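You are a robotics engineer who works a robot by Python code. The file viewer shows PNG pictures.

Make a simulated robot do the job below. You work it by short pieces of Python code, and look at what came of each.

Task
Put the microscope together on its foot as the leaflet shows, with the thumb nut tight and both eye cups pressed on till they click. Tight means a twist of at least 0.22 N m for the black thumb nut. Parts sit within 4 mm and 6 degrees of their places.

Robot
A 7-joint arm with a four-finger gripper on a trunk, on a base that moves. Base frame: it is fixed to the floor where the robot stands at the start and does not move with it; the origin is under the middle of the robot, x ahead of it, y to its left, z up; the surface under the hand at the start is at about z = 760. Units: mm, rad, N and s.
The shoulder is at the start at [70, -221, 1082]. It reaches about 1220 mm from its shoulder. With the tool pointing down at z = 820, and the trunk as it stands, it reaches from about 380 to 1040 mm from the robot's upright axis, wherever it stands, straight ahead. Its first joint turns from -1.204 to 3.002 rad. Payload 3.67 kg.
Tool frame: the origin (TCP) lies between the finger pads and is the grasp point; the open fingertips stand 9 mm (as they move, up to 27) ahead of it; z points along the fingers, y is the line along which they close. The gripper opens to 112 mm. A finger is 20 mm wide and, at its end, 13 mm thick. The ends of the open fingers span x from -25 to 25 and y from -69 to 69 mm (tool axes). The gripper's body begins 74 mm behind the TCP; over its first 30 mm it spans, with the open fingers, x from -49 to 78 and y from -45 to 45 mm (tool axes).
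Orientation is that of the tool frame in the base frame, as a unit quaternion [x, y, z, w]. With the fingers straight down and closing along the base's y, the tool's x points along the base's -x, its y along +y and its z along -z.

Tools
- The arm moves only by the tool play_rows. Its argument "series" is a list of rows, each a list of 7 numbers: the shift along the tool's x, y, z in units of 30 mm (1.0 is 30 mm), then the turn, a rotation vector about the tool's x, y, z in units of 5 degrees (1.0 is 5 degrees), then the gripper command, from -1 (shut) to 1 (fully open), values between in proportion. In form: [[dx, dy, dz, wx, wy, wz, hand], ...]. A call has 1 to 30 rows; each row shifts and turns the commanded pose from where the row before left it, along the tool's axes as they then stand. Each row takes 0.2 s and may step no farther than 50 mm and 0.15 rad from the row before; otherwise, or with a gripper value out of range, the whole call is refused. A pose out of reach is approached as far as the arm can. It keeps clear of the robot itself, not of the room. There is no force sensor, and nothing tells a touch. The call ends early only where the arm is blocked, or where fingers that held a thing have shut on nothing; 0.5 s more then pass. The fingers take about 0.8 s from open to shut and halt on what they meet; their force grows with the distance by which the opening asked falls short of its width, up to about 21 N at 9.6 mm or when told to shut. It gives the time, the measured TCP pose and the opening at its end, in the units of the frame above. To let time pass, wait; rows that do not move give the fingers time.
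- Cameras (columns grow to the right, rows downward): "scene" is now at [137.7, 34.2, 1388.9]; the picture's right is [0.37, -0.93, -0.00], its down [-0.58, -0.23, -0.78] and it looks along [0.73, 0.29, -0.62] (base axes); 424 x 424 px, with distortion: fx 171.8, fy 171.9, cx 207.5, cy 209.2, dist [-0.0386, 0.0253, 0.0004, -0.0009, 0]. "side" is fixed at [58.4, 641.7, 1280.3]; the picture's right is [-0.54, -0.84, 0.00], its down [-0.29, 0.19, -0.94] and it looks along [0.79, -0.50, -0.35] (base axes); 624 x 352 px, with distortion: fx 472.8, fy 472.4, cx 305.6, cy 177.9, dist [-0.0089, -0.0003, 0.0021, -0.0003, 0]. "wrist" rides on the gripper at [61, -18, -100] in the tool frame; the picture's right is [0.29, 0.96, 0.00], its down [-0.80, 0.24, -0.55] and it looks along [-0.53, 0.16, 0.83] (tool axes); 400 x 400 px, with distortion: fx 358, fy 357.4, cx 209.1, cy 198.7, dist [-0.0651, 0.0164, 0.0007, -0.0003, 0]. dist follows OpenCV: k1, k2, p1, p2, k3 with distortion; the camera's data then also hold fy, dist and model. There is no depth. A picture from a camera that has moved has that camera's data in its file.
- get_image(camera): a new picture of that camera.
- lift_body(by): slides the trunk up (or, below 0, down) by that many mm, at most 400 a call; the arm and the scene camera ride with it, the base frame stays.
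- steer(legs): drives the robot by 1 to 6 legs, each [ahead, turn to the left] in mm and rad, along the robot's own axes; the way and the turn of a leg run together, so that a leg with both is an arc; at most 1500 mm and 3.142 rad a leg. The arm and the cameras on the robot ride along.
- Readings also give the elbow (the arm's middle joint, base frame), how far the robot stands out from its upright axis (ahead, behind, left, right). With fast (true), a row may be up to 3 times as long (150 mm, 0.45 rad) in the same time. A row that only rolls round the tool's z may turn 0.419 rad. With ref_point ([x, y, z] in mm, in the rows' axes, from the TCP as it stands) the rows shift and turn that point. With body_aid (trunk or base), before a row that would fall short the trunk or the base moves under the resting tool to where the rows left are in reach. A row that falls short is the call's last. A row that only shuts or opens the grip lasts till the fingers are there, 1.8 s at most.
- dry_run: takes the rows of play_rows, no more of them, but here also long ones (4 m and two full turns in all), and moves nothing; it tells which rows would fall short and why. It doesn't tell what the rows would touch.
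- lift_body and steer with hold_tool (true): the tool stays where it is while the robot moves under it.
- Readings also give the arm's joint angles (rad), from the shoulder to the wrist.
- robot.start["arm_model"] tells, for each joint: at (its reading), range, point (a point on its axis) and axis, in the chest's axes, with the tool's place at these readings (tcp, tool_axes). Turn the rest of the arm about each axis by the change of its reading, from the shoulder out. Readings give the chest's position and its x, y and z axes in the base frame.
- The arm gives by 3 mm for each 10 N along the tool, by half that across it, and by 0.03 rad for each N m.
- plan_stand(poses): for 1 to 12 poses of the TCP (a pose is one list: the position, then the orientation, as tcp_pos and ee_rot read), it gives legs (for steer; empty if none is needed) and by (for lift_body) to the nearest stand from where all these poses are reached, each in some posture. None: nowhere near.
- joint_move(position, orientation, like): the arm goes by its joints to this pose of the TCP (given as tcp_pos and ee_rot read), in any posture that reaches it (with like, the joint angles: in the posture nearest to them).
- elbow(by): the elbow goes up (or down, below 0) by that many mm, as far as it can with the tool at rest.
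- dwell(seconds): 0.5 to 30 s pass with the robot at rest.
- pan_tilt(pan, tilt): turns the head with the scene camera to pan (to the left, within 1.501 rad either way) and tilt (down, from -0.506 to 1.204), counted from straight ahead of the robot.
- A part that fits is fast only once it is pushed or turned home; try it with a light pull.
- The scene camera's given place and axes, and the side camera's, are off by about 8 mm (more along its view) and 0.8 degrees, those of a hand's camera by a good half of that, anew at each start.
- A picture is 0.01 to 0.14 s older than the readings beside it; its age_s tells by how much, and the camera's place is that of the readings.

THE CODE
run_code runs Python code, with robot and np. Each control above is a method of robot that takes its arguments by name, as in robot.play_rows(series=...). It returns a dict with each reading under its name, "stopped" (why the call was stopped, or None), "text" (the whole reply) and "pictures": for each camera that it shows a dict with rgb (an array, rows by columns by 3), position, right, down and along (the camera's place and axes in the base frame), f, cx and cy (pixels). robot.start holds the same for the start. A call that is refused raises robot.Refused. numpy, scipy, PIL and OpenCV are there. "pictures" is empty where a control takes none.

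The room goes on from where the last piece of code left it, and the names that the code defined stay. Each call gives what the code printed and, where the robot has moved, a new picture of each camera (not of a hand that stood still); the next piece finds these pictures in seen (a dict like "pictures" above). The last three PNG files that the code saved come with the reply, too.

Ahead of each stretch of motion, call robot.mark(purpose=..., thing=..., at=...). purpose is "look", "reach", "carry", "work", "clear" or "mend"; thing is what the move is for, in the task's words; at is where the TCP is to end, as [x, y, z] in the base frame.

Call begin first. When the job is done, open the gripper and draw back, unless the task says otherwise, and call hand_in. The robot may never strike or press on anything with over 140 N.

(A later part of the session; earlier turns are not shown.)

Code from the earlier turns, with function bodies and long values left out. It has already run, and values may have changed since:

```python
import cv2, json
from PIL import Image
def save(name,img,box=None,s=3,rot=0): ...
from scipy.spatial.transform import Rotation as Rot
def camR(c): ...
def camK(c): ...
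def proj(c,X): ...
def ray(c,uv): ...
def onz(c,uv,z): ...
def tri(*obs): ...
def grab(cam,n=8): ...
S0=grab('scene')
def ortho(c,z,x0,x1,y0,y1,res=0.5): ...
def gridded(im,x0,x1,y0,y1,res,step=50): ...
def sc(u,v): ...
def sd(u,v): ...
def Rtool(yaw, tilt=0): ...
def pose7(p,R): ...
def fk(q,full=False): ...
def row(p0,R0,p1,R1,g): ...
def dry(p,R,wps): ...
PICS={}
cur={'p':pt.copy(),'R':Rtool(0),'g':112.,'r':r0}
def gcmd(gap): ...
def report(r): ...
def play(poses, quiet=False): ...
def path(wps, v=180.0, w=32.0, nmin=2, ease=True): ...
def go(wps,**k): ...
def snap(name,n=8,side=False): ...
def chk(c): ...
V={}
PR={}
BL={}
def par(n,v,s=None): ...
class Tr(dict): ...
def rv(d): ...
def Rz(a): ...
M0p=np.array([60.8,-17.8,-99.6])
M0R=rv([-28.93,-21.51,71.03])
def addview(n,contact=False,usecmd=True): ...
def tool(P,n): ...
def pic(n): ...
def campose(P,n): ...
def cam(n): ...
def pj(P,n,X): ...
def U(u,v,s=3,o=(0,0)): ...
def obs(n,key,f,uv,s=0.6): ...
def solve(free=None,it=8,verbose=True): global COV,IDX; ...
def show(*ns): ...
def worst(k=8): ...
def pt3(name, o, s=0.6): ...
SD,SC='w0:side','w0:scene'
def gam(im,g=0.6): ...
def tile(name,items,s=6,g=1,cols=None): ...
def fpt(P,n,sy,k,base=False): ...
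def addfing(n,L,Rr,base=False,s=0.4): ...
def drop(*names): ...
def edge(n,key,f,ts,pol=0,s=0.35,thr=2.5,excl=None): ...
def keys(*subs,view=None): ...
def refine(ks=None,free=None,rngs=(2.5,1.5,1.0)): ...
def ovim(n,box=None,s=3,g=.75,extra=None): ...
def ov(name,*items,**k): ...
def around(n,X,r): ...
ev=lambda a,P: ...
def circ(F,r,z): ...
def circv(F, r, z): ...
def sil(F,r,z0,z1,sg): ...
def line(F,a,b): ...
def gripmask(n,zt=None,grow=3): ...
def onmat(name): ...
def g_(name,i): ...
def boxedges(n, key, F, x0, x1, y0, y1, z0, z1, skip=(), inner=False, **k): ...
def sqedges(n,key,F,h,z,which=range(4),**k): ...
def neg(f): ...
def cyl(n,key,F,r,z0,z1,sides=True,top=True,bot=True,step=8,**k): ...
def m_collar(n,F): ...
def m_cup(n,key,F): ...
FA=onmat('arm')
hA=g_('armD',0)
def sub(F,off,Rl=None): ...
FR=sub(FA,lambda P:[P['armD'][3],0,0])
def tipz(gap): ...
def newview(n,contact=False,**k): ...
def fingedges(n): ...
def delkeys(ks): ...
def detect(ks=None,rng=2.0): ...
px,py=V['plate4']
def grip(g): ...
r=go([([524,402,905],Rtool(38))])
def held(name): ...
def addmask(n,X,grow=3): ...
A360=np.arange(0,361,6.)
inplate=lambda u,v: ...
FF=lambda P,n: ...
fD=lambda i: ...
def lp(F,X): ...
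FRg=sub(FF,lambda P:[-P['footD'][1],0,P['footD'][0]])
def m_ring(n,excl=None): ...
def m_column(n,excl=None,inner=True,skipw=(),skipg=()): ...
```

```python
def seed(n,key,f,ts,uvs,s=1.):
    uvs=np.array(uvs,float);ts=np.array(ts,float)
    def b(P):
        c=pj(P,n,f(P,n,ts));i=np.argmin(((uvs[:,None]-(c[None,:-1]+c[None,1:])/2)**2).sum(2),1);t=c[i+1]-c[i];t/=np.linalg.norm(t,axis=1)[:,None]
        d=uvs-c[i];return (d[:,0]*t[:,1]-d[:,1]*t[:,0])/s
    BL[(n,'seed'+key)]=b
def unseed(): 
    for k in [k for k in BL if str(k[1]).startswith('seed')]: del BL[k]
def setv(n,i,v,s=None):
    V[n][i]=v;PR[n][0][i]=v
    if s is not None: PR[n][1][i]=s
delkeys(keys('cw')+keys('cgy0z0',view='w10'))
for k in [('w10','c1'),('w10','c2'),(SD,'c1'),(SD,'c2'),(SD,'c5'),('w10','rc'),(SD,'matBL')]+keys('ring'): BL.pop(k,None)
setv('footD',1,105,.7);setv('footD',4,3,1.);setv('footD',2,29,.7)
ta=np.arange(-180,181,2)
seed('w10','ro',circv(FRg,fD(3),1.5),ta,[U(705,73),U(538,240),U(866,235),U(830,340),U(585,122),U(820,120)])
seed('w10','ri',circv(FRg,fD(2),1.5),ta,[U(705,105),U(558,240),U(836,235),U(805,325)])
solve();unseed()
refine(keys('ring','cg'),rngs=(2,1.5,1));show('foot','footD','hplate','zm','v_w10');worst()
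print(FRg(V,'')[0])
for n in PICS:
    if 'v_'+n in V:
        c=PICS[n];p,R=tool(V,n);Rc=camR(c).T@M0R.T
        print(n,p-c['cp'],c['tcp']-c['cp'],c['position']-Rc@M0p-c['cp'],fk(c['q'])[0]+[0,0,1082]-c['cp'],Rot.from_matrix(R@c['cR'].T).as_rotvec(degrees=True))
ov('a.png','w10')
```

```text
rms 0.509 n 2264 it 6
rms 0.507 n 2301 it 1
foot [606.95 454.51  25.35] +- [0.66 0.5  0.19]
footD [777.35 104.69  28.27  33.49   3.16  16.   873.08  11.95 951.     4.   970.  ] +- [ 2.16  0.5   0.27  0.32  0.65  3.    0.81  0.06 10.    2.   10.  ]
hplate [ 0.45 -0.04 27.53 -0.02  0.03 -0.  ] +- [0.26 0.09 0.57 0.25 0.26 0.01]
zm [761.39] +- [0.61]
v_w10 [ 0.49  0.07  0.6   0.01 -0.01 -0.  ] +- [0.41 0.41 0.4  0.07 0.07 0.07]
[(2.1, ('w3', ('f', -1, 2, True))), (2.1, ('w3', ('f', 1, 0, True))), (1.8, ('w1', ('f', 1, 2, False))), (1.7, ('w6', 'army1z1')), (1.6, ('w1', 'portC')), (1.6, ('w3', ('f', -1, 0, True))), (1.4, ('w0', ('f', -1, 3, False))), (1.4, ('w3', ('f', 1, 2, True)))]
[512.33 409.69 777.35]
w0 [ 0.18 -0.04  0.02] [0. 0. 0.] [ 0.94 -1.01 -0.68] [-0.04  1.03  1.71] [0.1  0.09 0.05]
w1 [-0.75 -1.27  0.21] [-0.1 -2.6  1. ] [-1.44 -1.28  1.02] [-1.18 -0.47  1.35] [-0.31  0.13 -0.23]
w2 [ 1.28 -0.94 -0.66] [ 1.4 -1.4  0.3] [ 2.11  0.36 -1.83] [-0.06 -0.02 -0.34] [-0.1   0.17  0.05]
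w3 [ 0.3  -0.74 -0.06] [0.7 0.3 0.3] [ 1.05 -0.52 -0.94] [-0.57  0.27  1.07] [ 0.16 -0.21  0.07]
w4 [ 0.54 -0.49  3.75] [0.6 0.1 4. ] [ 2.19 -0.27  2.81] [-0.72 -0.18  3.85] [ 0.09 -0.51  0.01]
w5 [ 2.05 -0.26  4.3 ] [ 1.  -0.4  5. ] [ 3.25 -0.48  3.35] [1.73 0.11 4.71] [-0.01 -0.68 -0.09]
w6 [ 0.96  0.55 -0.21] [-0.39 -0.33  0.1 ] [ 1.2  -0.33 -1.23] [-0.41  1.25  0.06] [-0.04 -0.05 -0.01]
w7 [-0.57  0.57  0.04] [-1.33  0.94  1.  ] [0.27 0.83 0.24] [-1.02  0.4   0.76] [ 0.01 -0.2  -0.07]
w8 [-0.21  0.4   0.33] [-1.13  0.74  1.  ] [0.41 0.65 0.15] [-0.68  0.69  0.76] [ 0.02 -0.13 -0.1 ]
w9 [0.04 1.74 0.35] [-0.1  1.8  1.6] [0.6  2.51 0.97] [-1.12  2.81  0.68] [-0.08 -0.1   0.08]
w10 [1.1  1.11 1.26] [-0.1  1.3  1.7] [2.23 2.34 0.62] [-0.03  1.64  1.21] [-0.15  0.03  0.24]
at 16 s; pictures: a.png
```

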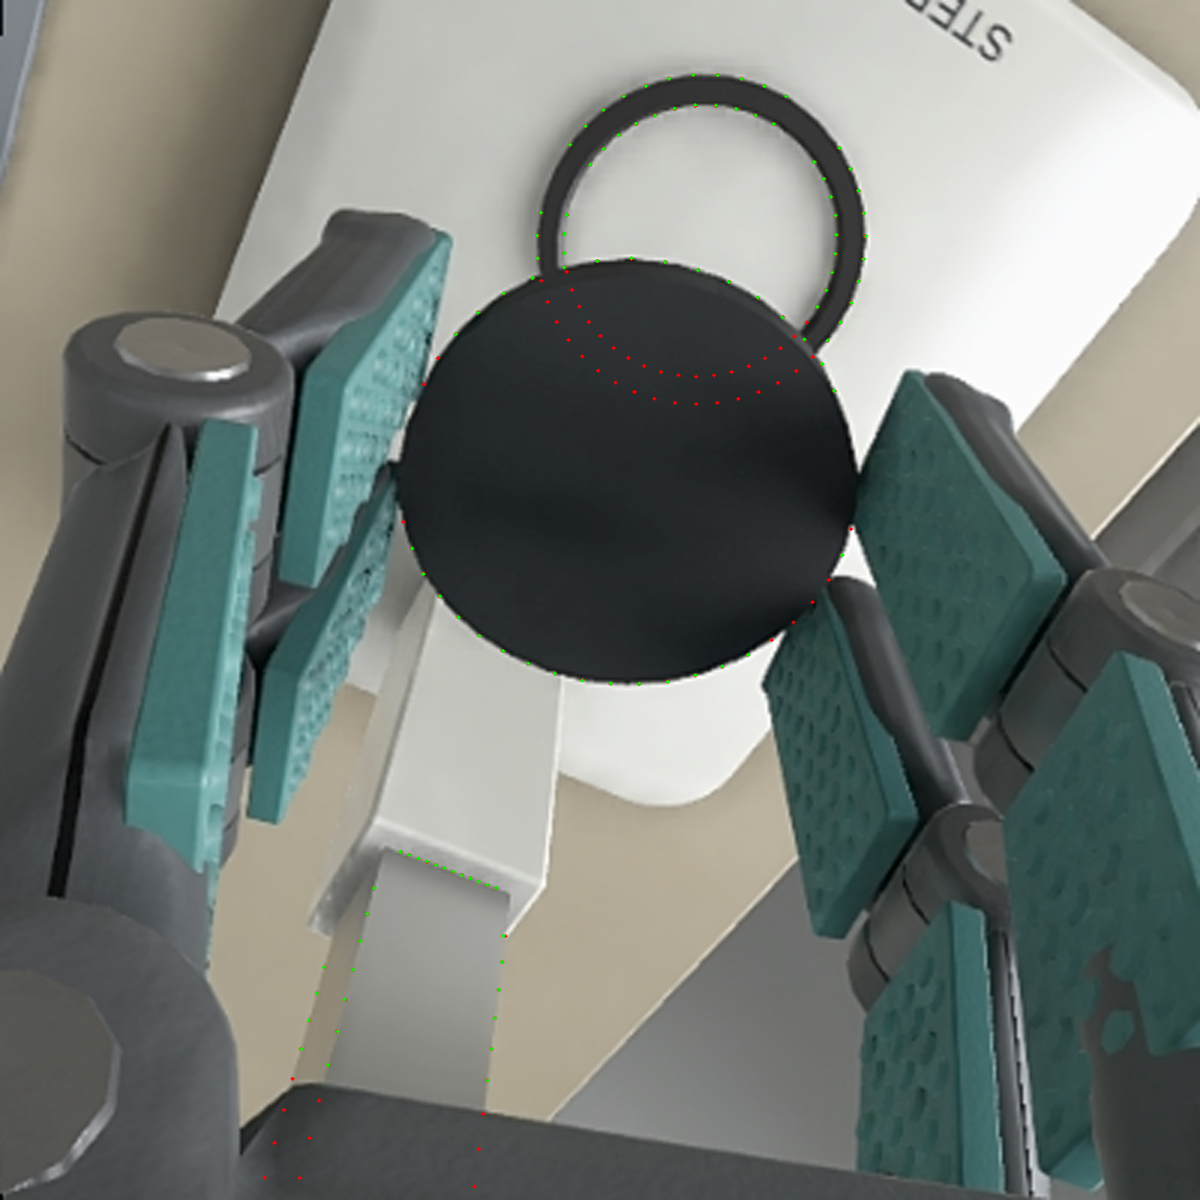

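```python
def estpose(c,contact=False):
    Rc=camR(c).T@M0R.T; pc=c['position']-Rc@MC; pf,Rf=fk(c['q']);pf=pf+FO+[0,0,c.get('chest',1082)-1082]
    w=np.array([1,1,.7,0 if contact else .35]);p=(w[0]*pc+w[1]*c['tcp']+w[2]*pf+w[3]*c['cp'])/w.sum()
    return p,Rot.from_matrix([Rc,c['Rm'],Rf]).mean([1,.8,.6]).as_matrix(),0.65/np.sqrt(w.sum())
def recal():
    global MC,FO
    MC=np.mean([(camR(c).T@M0R.T).T@(c['position']-c['tcp']) for c in PICS.values()],0)
    FO=np.mean([c['tcp']-fk(c['q'])[0]-[0,0,c.get('chest',1082)-1082] for c in PICS.values()],0)
def addview(n,contact=False):
    c=PICS[n];c['contact']=contact
    old=tool(V,n) if 'v_'+n in V else None
    c['p0'],c['R0'],s=estpose(c,contact);par('v_'+n,np.zeros(6),[s,s,s,.06,.06,.06])
    if old: V['v_'+n][:]=np.r_[old[0]-c['p0'],Rot.from_matrix(old[1]@c['R0'].T).as_rotvec(degrees=True)]
def newview(n,contact=False):
    c=snap(n);z=cur['r']['chest position'][2];c['chest']=1082 if abs(z-1082)<.8 else z;addview(n,contact);gripmask(n)
recal();print(MC,FO)
for n in PICS: addview(n,n in('w4','w5'))
delkeys(keys('ringIB'));solve();show('zm','footD');c0=FRg(V,'')[0];print(c0)
r=go([([c0[0]-.3,c0[1]-.8,860],),([c0[0]-.3,c0[1]-.8,822],)],v=100)
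newview('w11')
def m_ring(n,excl=None):
    edge(n,'ringOB',circv(FRg,fD(3),0),np.arange(-64,65,6),excl=excl);edge(n,'ringOT',circv(FRg,fD(3),fD(4)),np.arange(76,290,6),excl=excl)
m_ring('w11',inplate)
refine(keys(view='w11'),rngs=(5,3,1.5,1));show('foot','footD','v_w11')
print(FRg(V,'')[0],held('hplate')(V,'w11')[0])
ov('a.png','w11')
```

```text
[ 60.38 -18.57 -98.55] [   0.42   -0.64 1082.02]
rms 0.509 n 2289 it 3
zm [761.81] +- [0.59]
footD [778.04 104.74  28.38  33.56   2.87  16.   873.61  11.96 950.95   4.   970.  ] +- [ 2.12  0.48  0.27  0.32  0.83  3.    0.76  0.05 10.    2.   10.  ]
[512.01 410.14 778.04]
t 18.0 tcp [512.6, 409.4, 822.5] err [0.89 0.06 0.5 ] rot err deg [-0.15  0.07  0.17] gap 55.2 stop None q [2.021, -0.349, 1.115, 1.532, -1.049, -1.033, 0.963]
rms 0.51 n 2310 it 1
foot [606.6  455.19  25.27] +- [0.52 0.42 0.16]
footD [777.06 104.65  28.48  33.64   3.17  16.   873.57  11.96 950.9    4.   970.  ] +- [ 1.54  0.48  0.22  0.26  0.7   3.    0.72  0.05 10.    2.   10.  ]
v_w11 [ 0.13 -0.24  0.07 -0.01 -0.    0.  ] +- [0.27 0.27 0.35 0.06 0.06 0.06]
[511.96 410.53 777.06] [512.64 408.66 794.86]
at 18 s; pictures: scene, wrist, side, a.png
```

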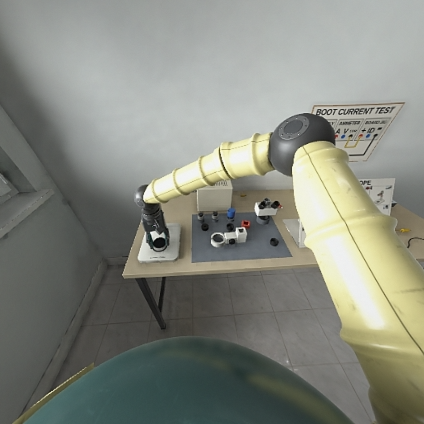

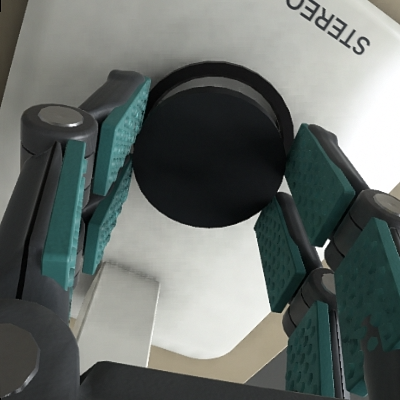

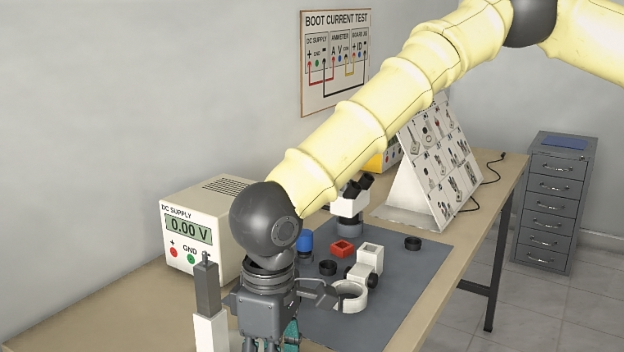

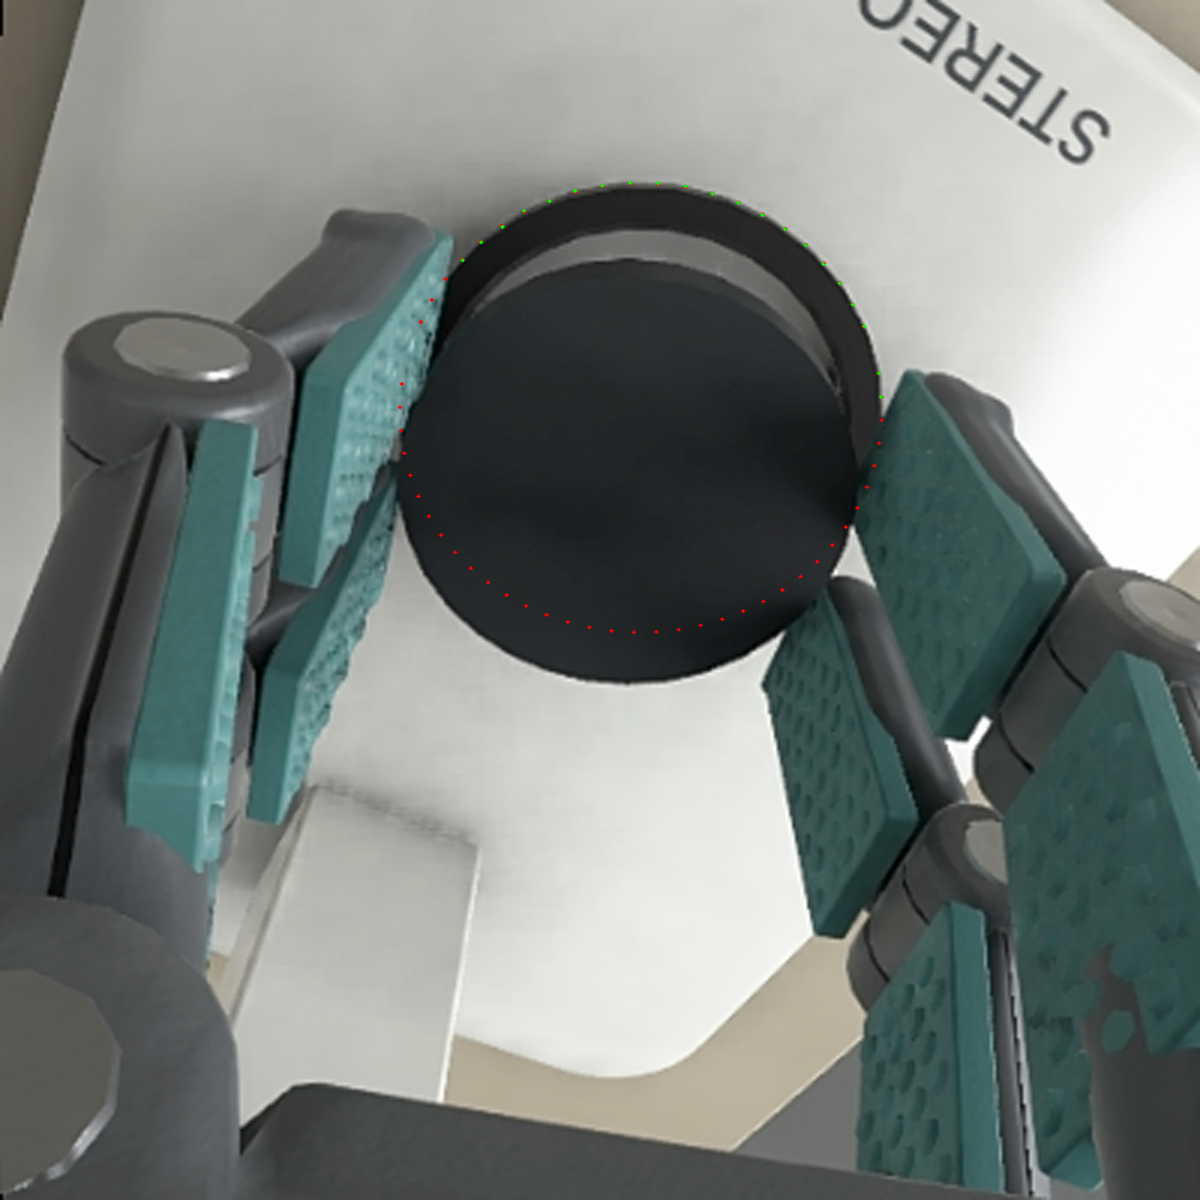

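```python
edge('w11','ringIT',circv(FRg,fD(2),fD(4)),np.arange(-42,66,6),excl=inplate)
pt3('txtS',{'w10':U(994,44),'w11':U(1086,135)},.5);pt3('txtT',{'w10':U(977,10),'w11':U(1061,81)},.6)
refine(keys(view='w11'),rngs=(2,1));show('foot','footD')
d=FRg(V,'')[0]-held('hplate')(V,'w11')[0];print(d)
tg=cur['p']+[d[0],d[1],d[2]+2.2]
r=go([(tg+[0,0,8],),(tg,)],v=30)
newview('w12',True);m_ring('w12',inplate);
tile('b.png',[(PICS['w12']['rgb'],(110,60,310,250))],6,.5)
refine(keys(view='w12'),rngs=(3,1.5,1));show('foot','footD')
print(FRg(V,'')[0],held('hplate')(V,'w12')[0],tool(V,'w12')[0]-cur['p'])
ov('a.png','w12')
```

```text
rms 0.513 n 2332 it 3
foot [606.47 455.1   25.34] +- [0.52 0.42 0.15]
footD [778.09 104.71  28.39  33.53   2.82  16.   873.67  11.95 950.95   4.   970.  ] +- [ 1.44  0.47  0.2   0.24  0.57  3.    0.71  0.05 10.    2.   10.  ]
[ -0.84   1.54 -16.68]
t 19.1 tcp [510.7, 411.2, 808.9] err [-0.17  0.32  1.38] rot err deg [-0.15  0.07  0.17] gap 55.2 stop None q [2.011, -0.363, 1.1, 1.527, -1.052, -1.016, 0.969]
rms 0.514 n 2353 it 2
foot [606.38 455.09  25.35] +- [0.49 0.4  0.14]
footD [778.29 104.73  28.37  33.52   2.76  16.   873.7   11.95 950.97   4.   970.  ] +- [ 1.15  0.47  0.17  0.19  0.48  3.    0.7   0.05 10.    2.   10.  ]
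[511.74 410.25 778.29] [510.18 411.25 781.29] [-0.33  0.75  1.32]
at 19 s; pictures: scene, wrist, side, b.png, a.png
```

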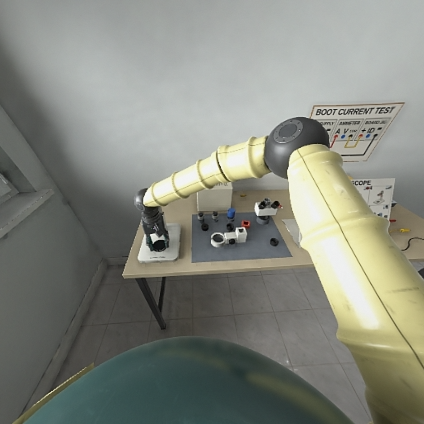

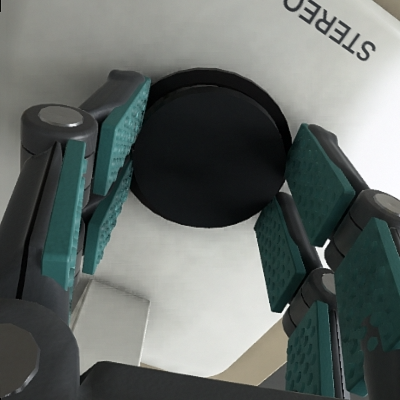

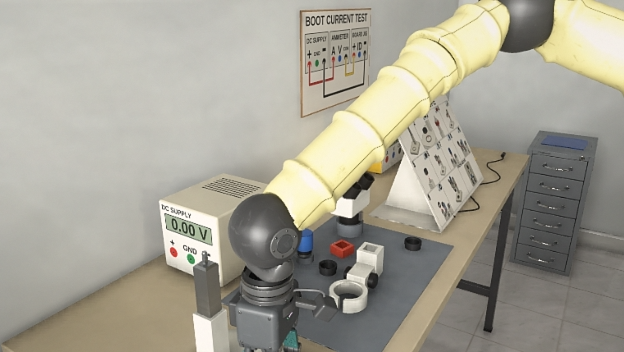

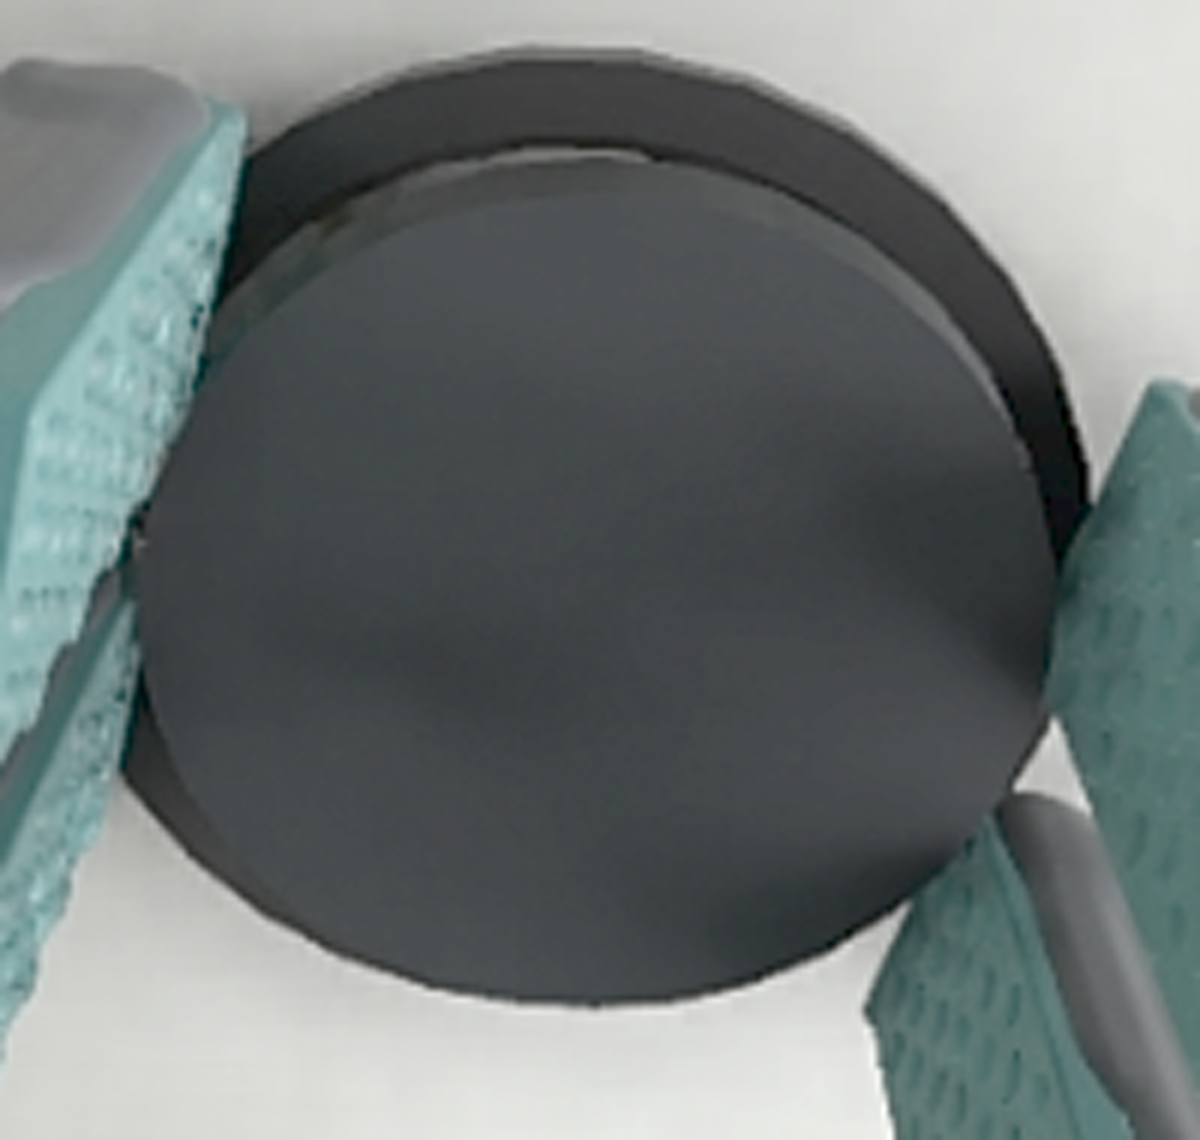

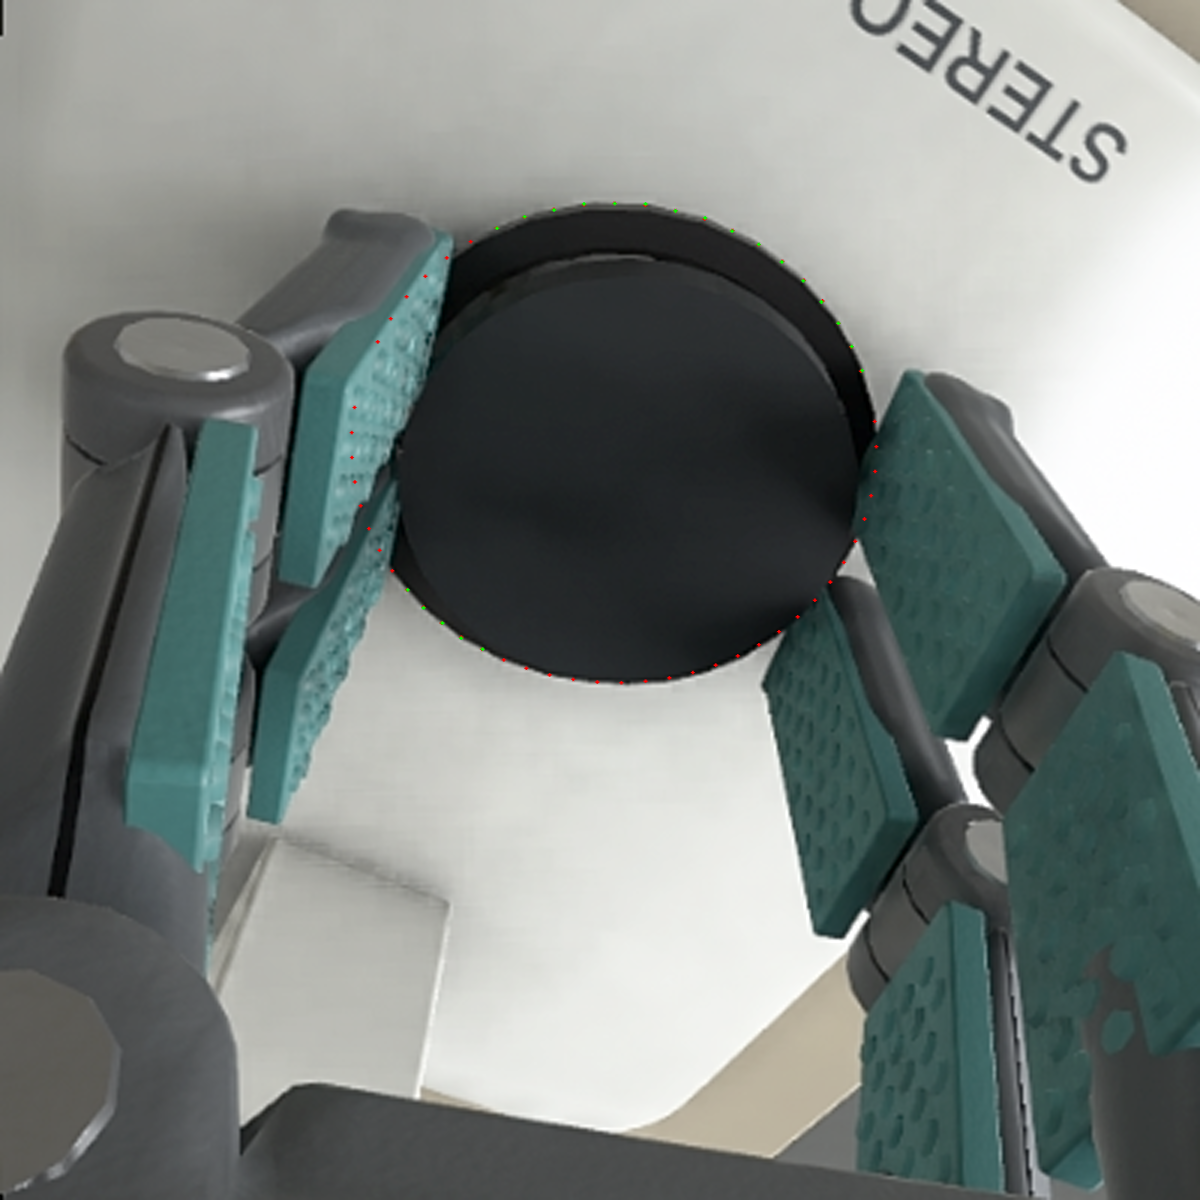

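```python
tg=cur['p']+[1.2,-.8,0]
r=play([(tg+[0,0,.5],cur['R'],44),(tg,cur['R'],44),(tg+[0,0,-1.2],cur['R'],44)])
newview('w13',True);m_ring('w13',inplate);
pt3('txtS',{'w12':U(1101,152)},.5)
tile('b.png',[(PICS['w13']['rgb'],(110,60,310,250))],6,.5)
refine(keys(view='w13'),rngs=(3,1.5,1));show('foot','footD')
print(FRg(V,'')[0],held('hplate')(V,'w13')[0],tool(V,'w13')[0]-cur['p'])
```

```text
t 20.0 tcp [512.2, 410.3, 806.2] err [ 0.13  0.22 -0.12] rot err deg [-0.15  0.07  0.17] gap 55.2 stop None q [2.009, -0.361, 1.096, 1.527, -1.052, -1.014, 0.967]
rms 0.519 n 2377 it 3
foot [606.43 455.09  25.32] +- [0.48 0.39 0.13]
footD [777.73 104.72  28.43  33.59   2.77  16.   873.61  11.96 950.94   4.   970.  ] +- [ 1.04  0.47  0.17  0.18  0.41  3.    0.7   0.05 10.    2.   10.  ]
[511.77 410.31 777.73] [512.12 409.83 779.33] [0.39 0.13 0.57]
at 20 s; pictures: scene, wrist, side, b.png
```

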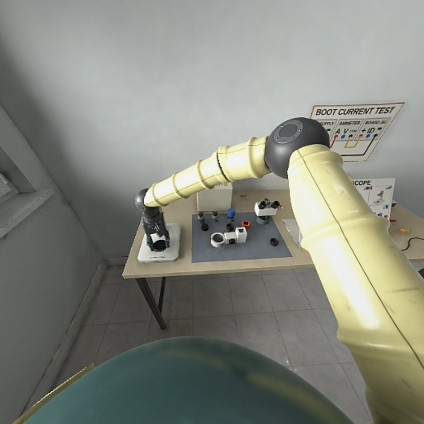

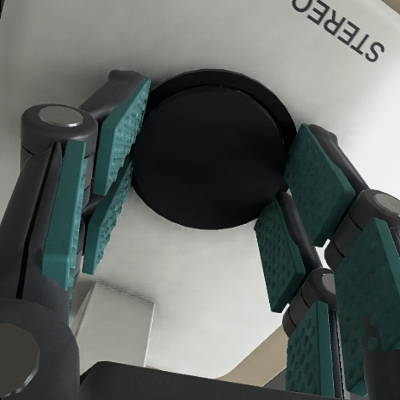

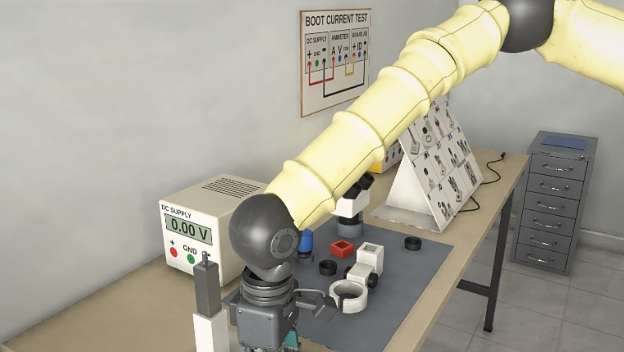

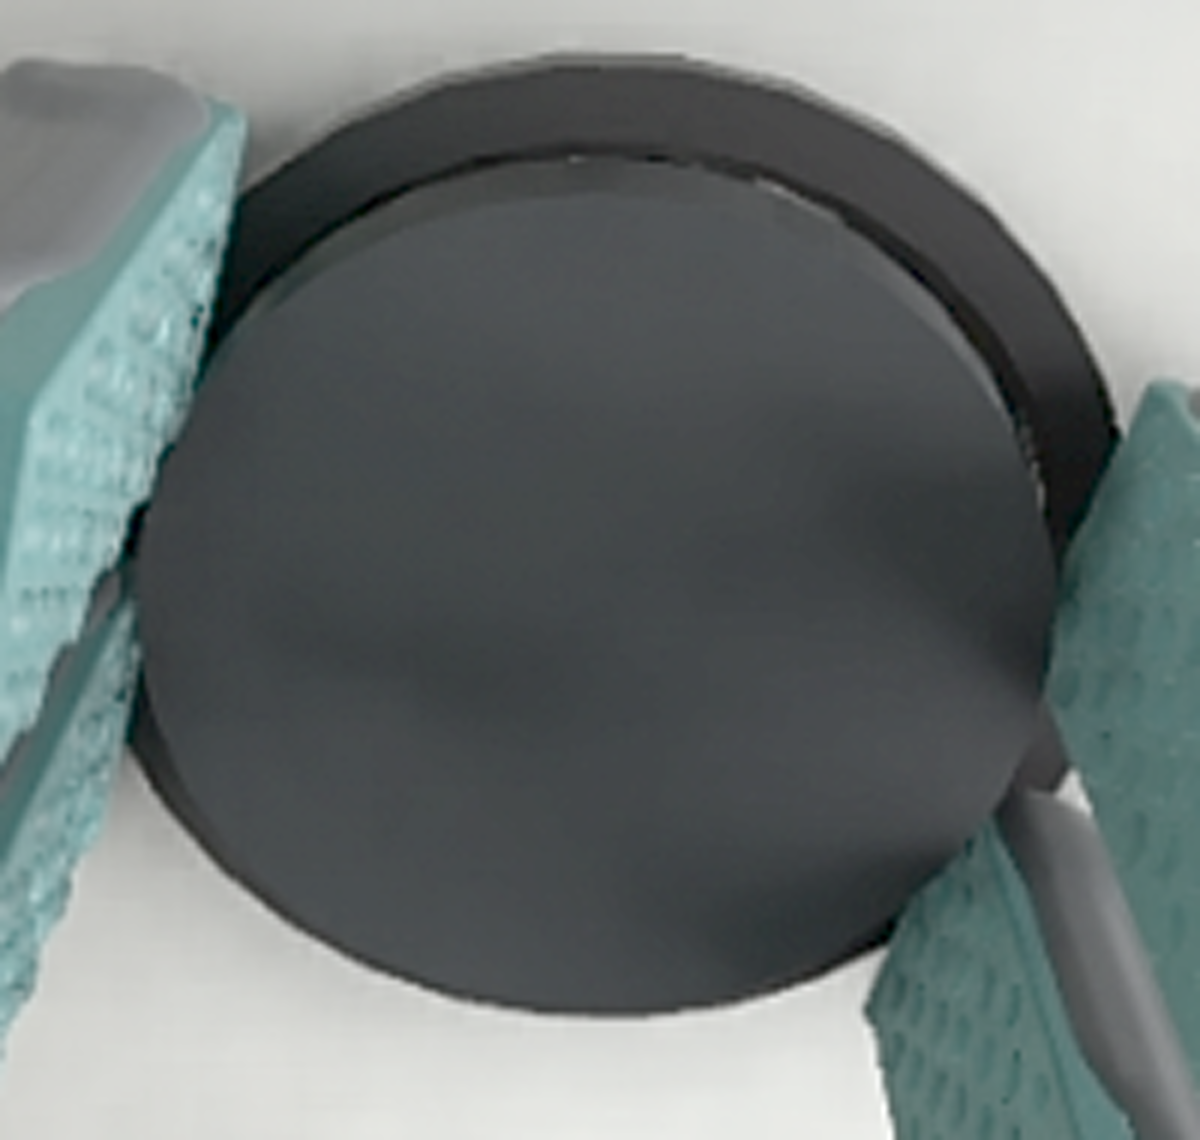

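```python
robot.mark(purpose='clear',thing='black stage plate',at=[512,410,900])
r=grip(66)
newview('w14',True)
tile('b.png',[(PICS['w14']['rgb'],(110,60,310,250))],6,.5)
m_ring('w14',lambda u,v:v>200 and 170<u<270)
def free6(name,F=None):
    def f(P,n):
        h=P[name]
        if F is None: return h[:3],rv(h[3:])
        p,R=F(P,n);return p+R@h[:3],R@rv(h[3:])
    return f
par('plateF',np.zeros(6),[1,1,2,3,3,.01]);Fp=free6('plateF',FRg)
edge('w14','plT',circv(Fp,g_('plateD',0),g_('plateD',1)),np.arange(0,360,6),thr=1.)
refine(keys(view='w14'),rngs=(2,1.5,1));show('plateF','footD')
ov('a.png',('w14',(110,60,310,250),6,.5))
```

```text
t 20.6 tcp [512.2, 410.5, 806.0] err [ 0.13  0.42 -0.32] rot err deg [-0.15  0.07 -0.19] gap 66.4 stop None q [2.009, -0.363, 1.094, 1.527, -1.051, -1.012, 0.974]
rms 0.525 n 2468 it 3
plateF [ 0.67  0.06 -0.31  0.64 -1.76  0.  ] +- [0.31 0.18 0.7  0.51 0.49 0.01]
footD [777.14 104.67  28.51  33.68   2.85  16.   873.57  11.96 950.9    4.   970.  ] +- [ 0.91  0.46  0.15  0.16  0.31  3.    0.7   0.05 10.    2.   10.  ]
at 21 s; pictures: scene, wrist, side, b.png, a.png
```

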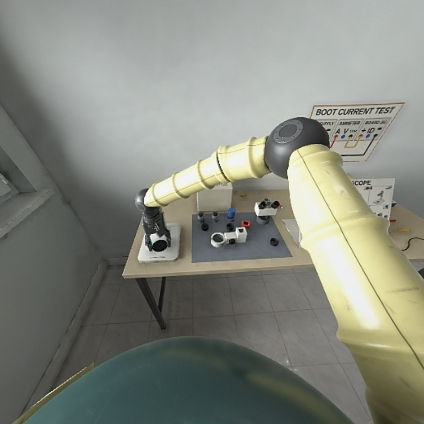

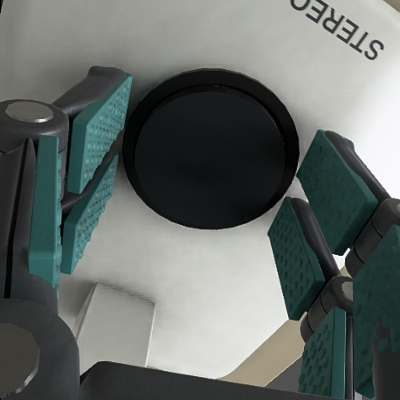

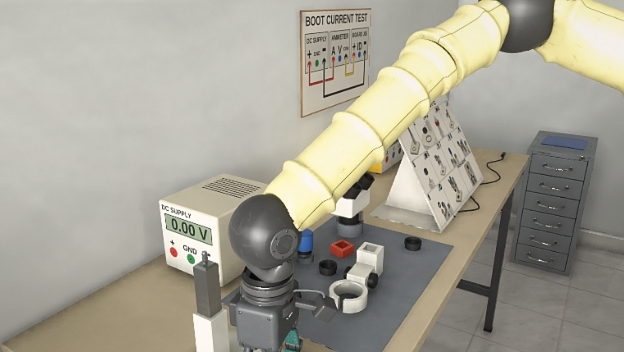

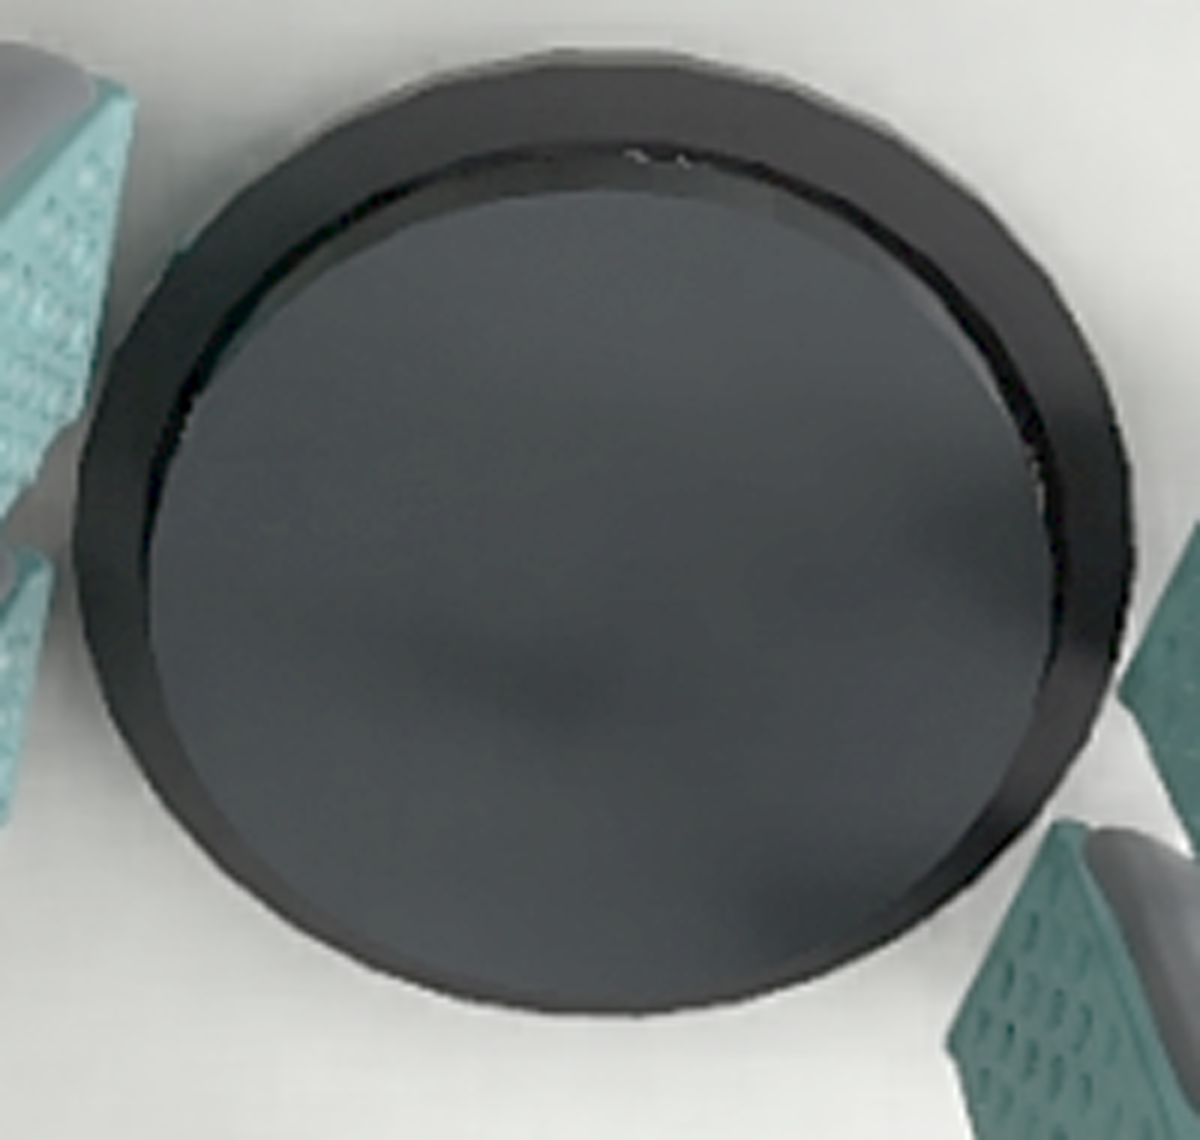

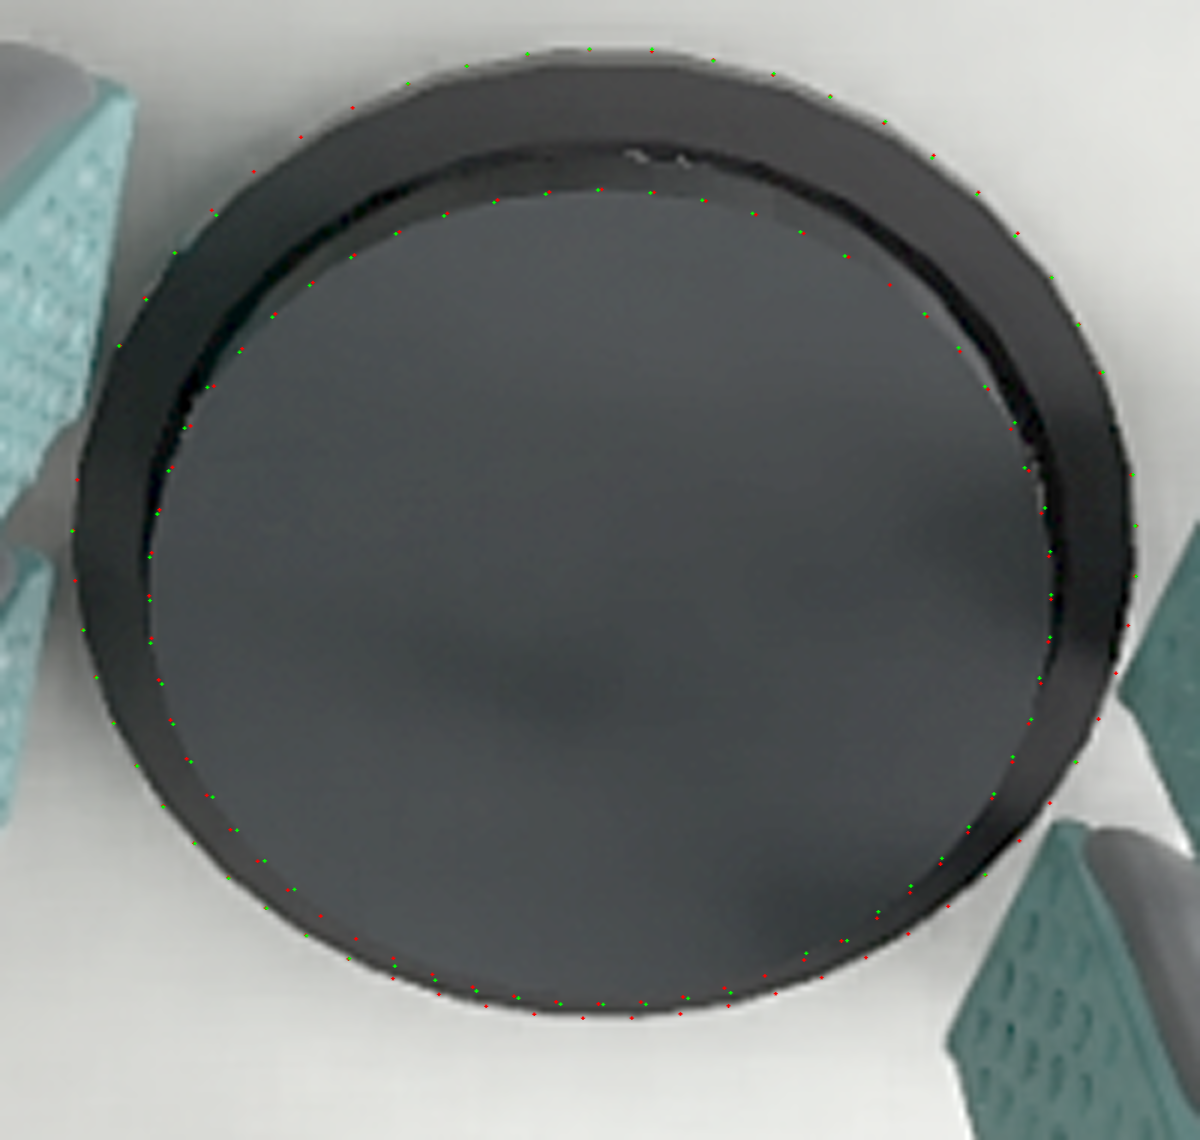

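```python
def avg(camn,n=40): return np.mean([robot.get_image(camera=camn)['pictures'][camn]['rgb'].astype(np.float32) for i in range(n)],0)
A=avg('wrist',48)
def stretch(im,lo,hi): return (np.clip((im.astype(float)-lo)/(hi-lo),0,1)*255).astype(np.uint8)
tile('a.png',[(stretch(A,0,45),(110,60,310,250))],6)
tile('b.png',[(stretch(PICS['w13']['rgb'],0,45),(110,60,310,250))],6)
im=cv2.resize(stretch(A,0,45)[60:250,110:310],None,fx=6,fy=6,interpolation=cv2.INTER_CUBIC)
for p in (pj(V,'w14',circ(FRg,27.95,V['plateD'][1])(V,'w14',A360))-[110,60]+.5)*6-.5: cv2.circle(im,tuple(map(int,p.round())),2,(255,0,0),-1)
Image.fromarray(im).save('c.png');print(V['plateD'])
```

```text
[27.9  7.5]
at 21 s; pictures: a.png, b.png, c.png
```

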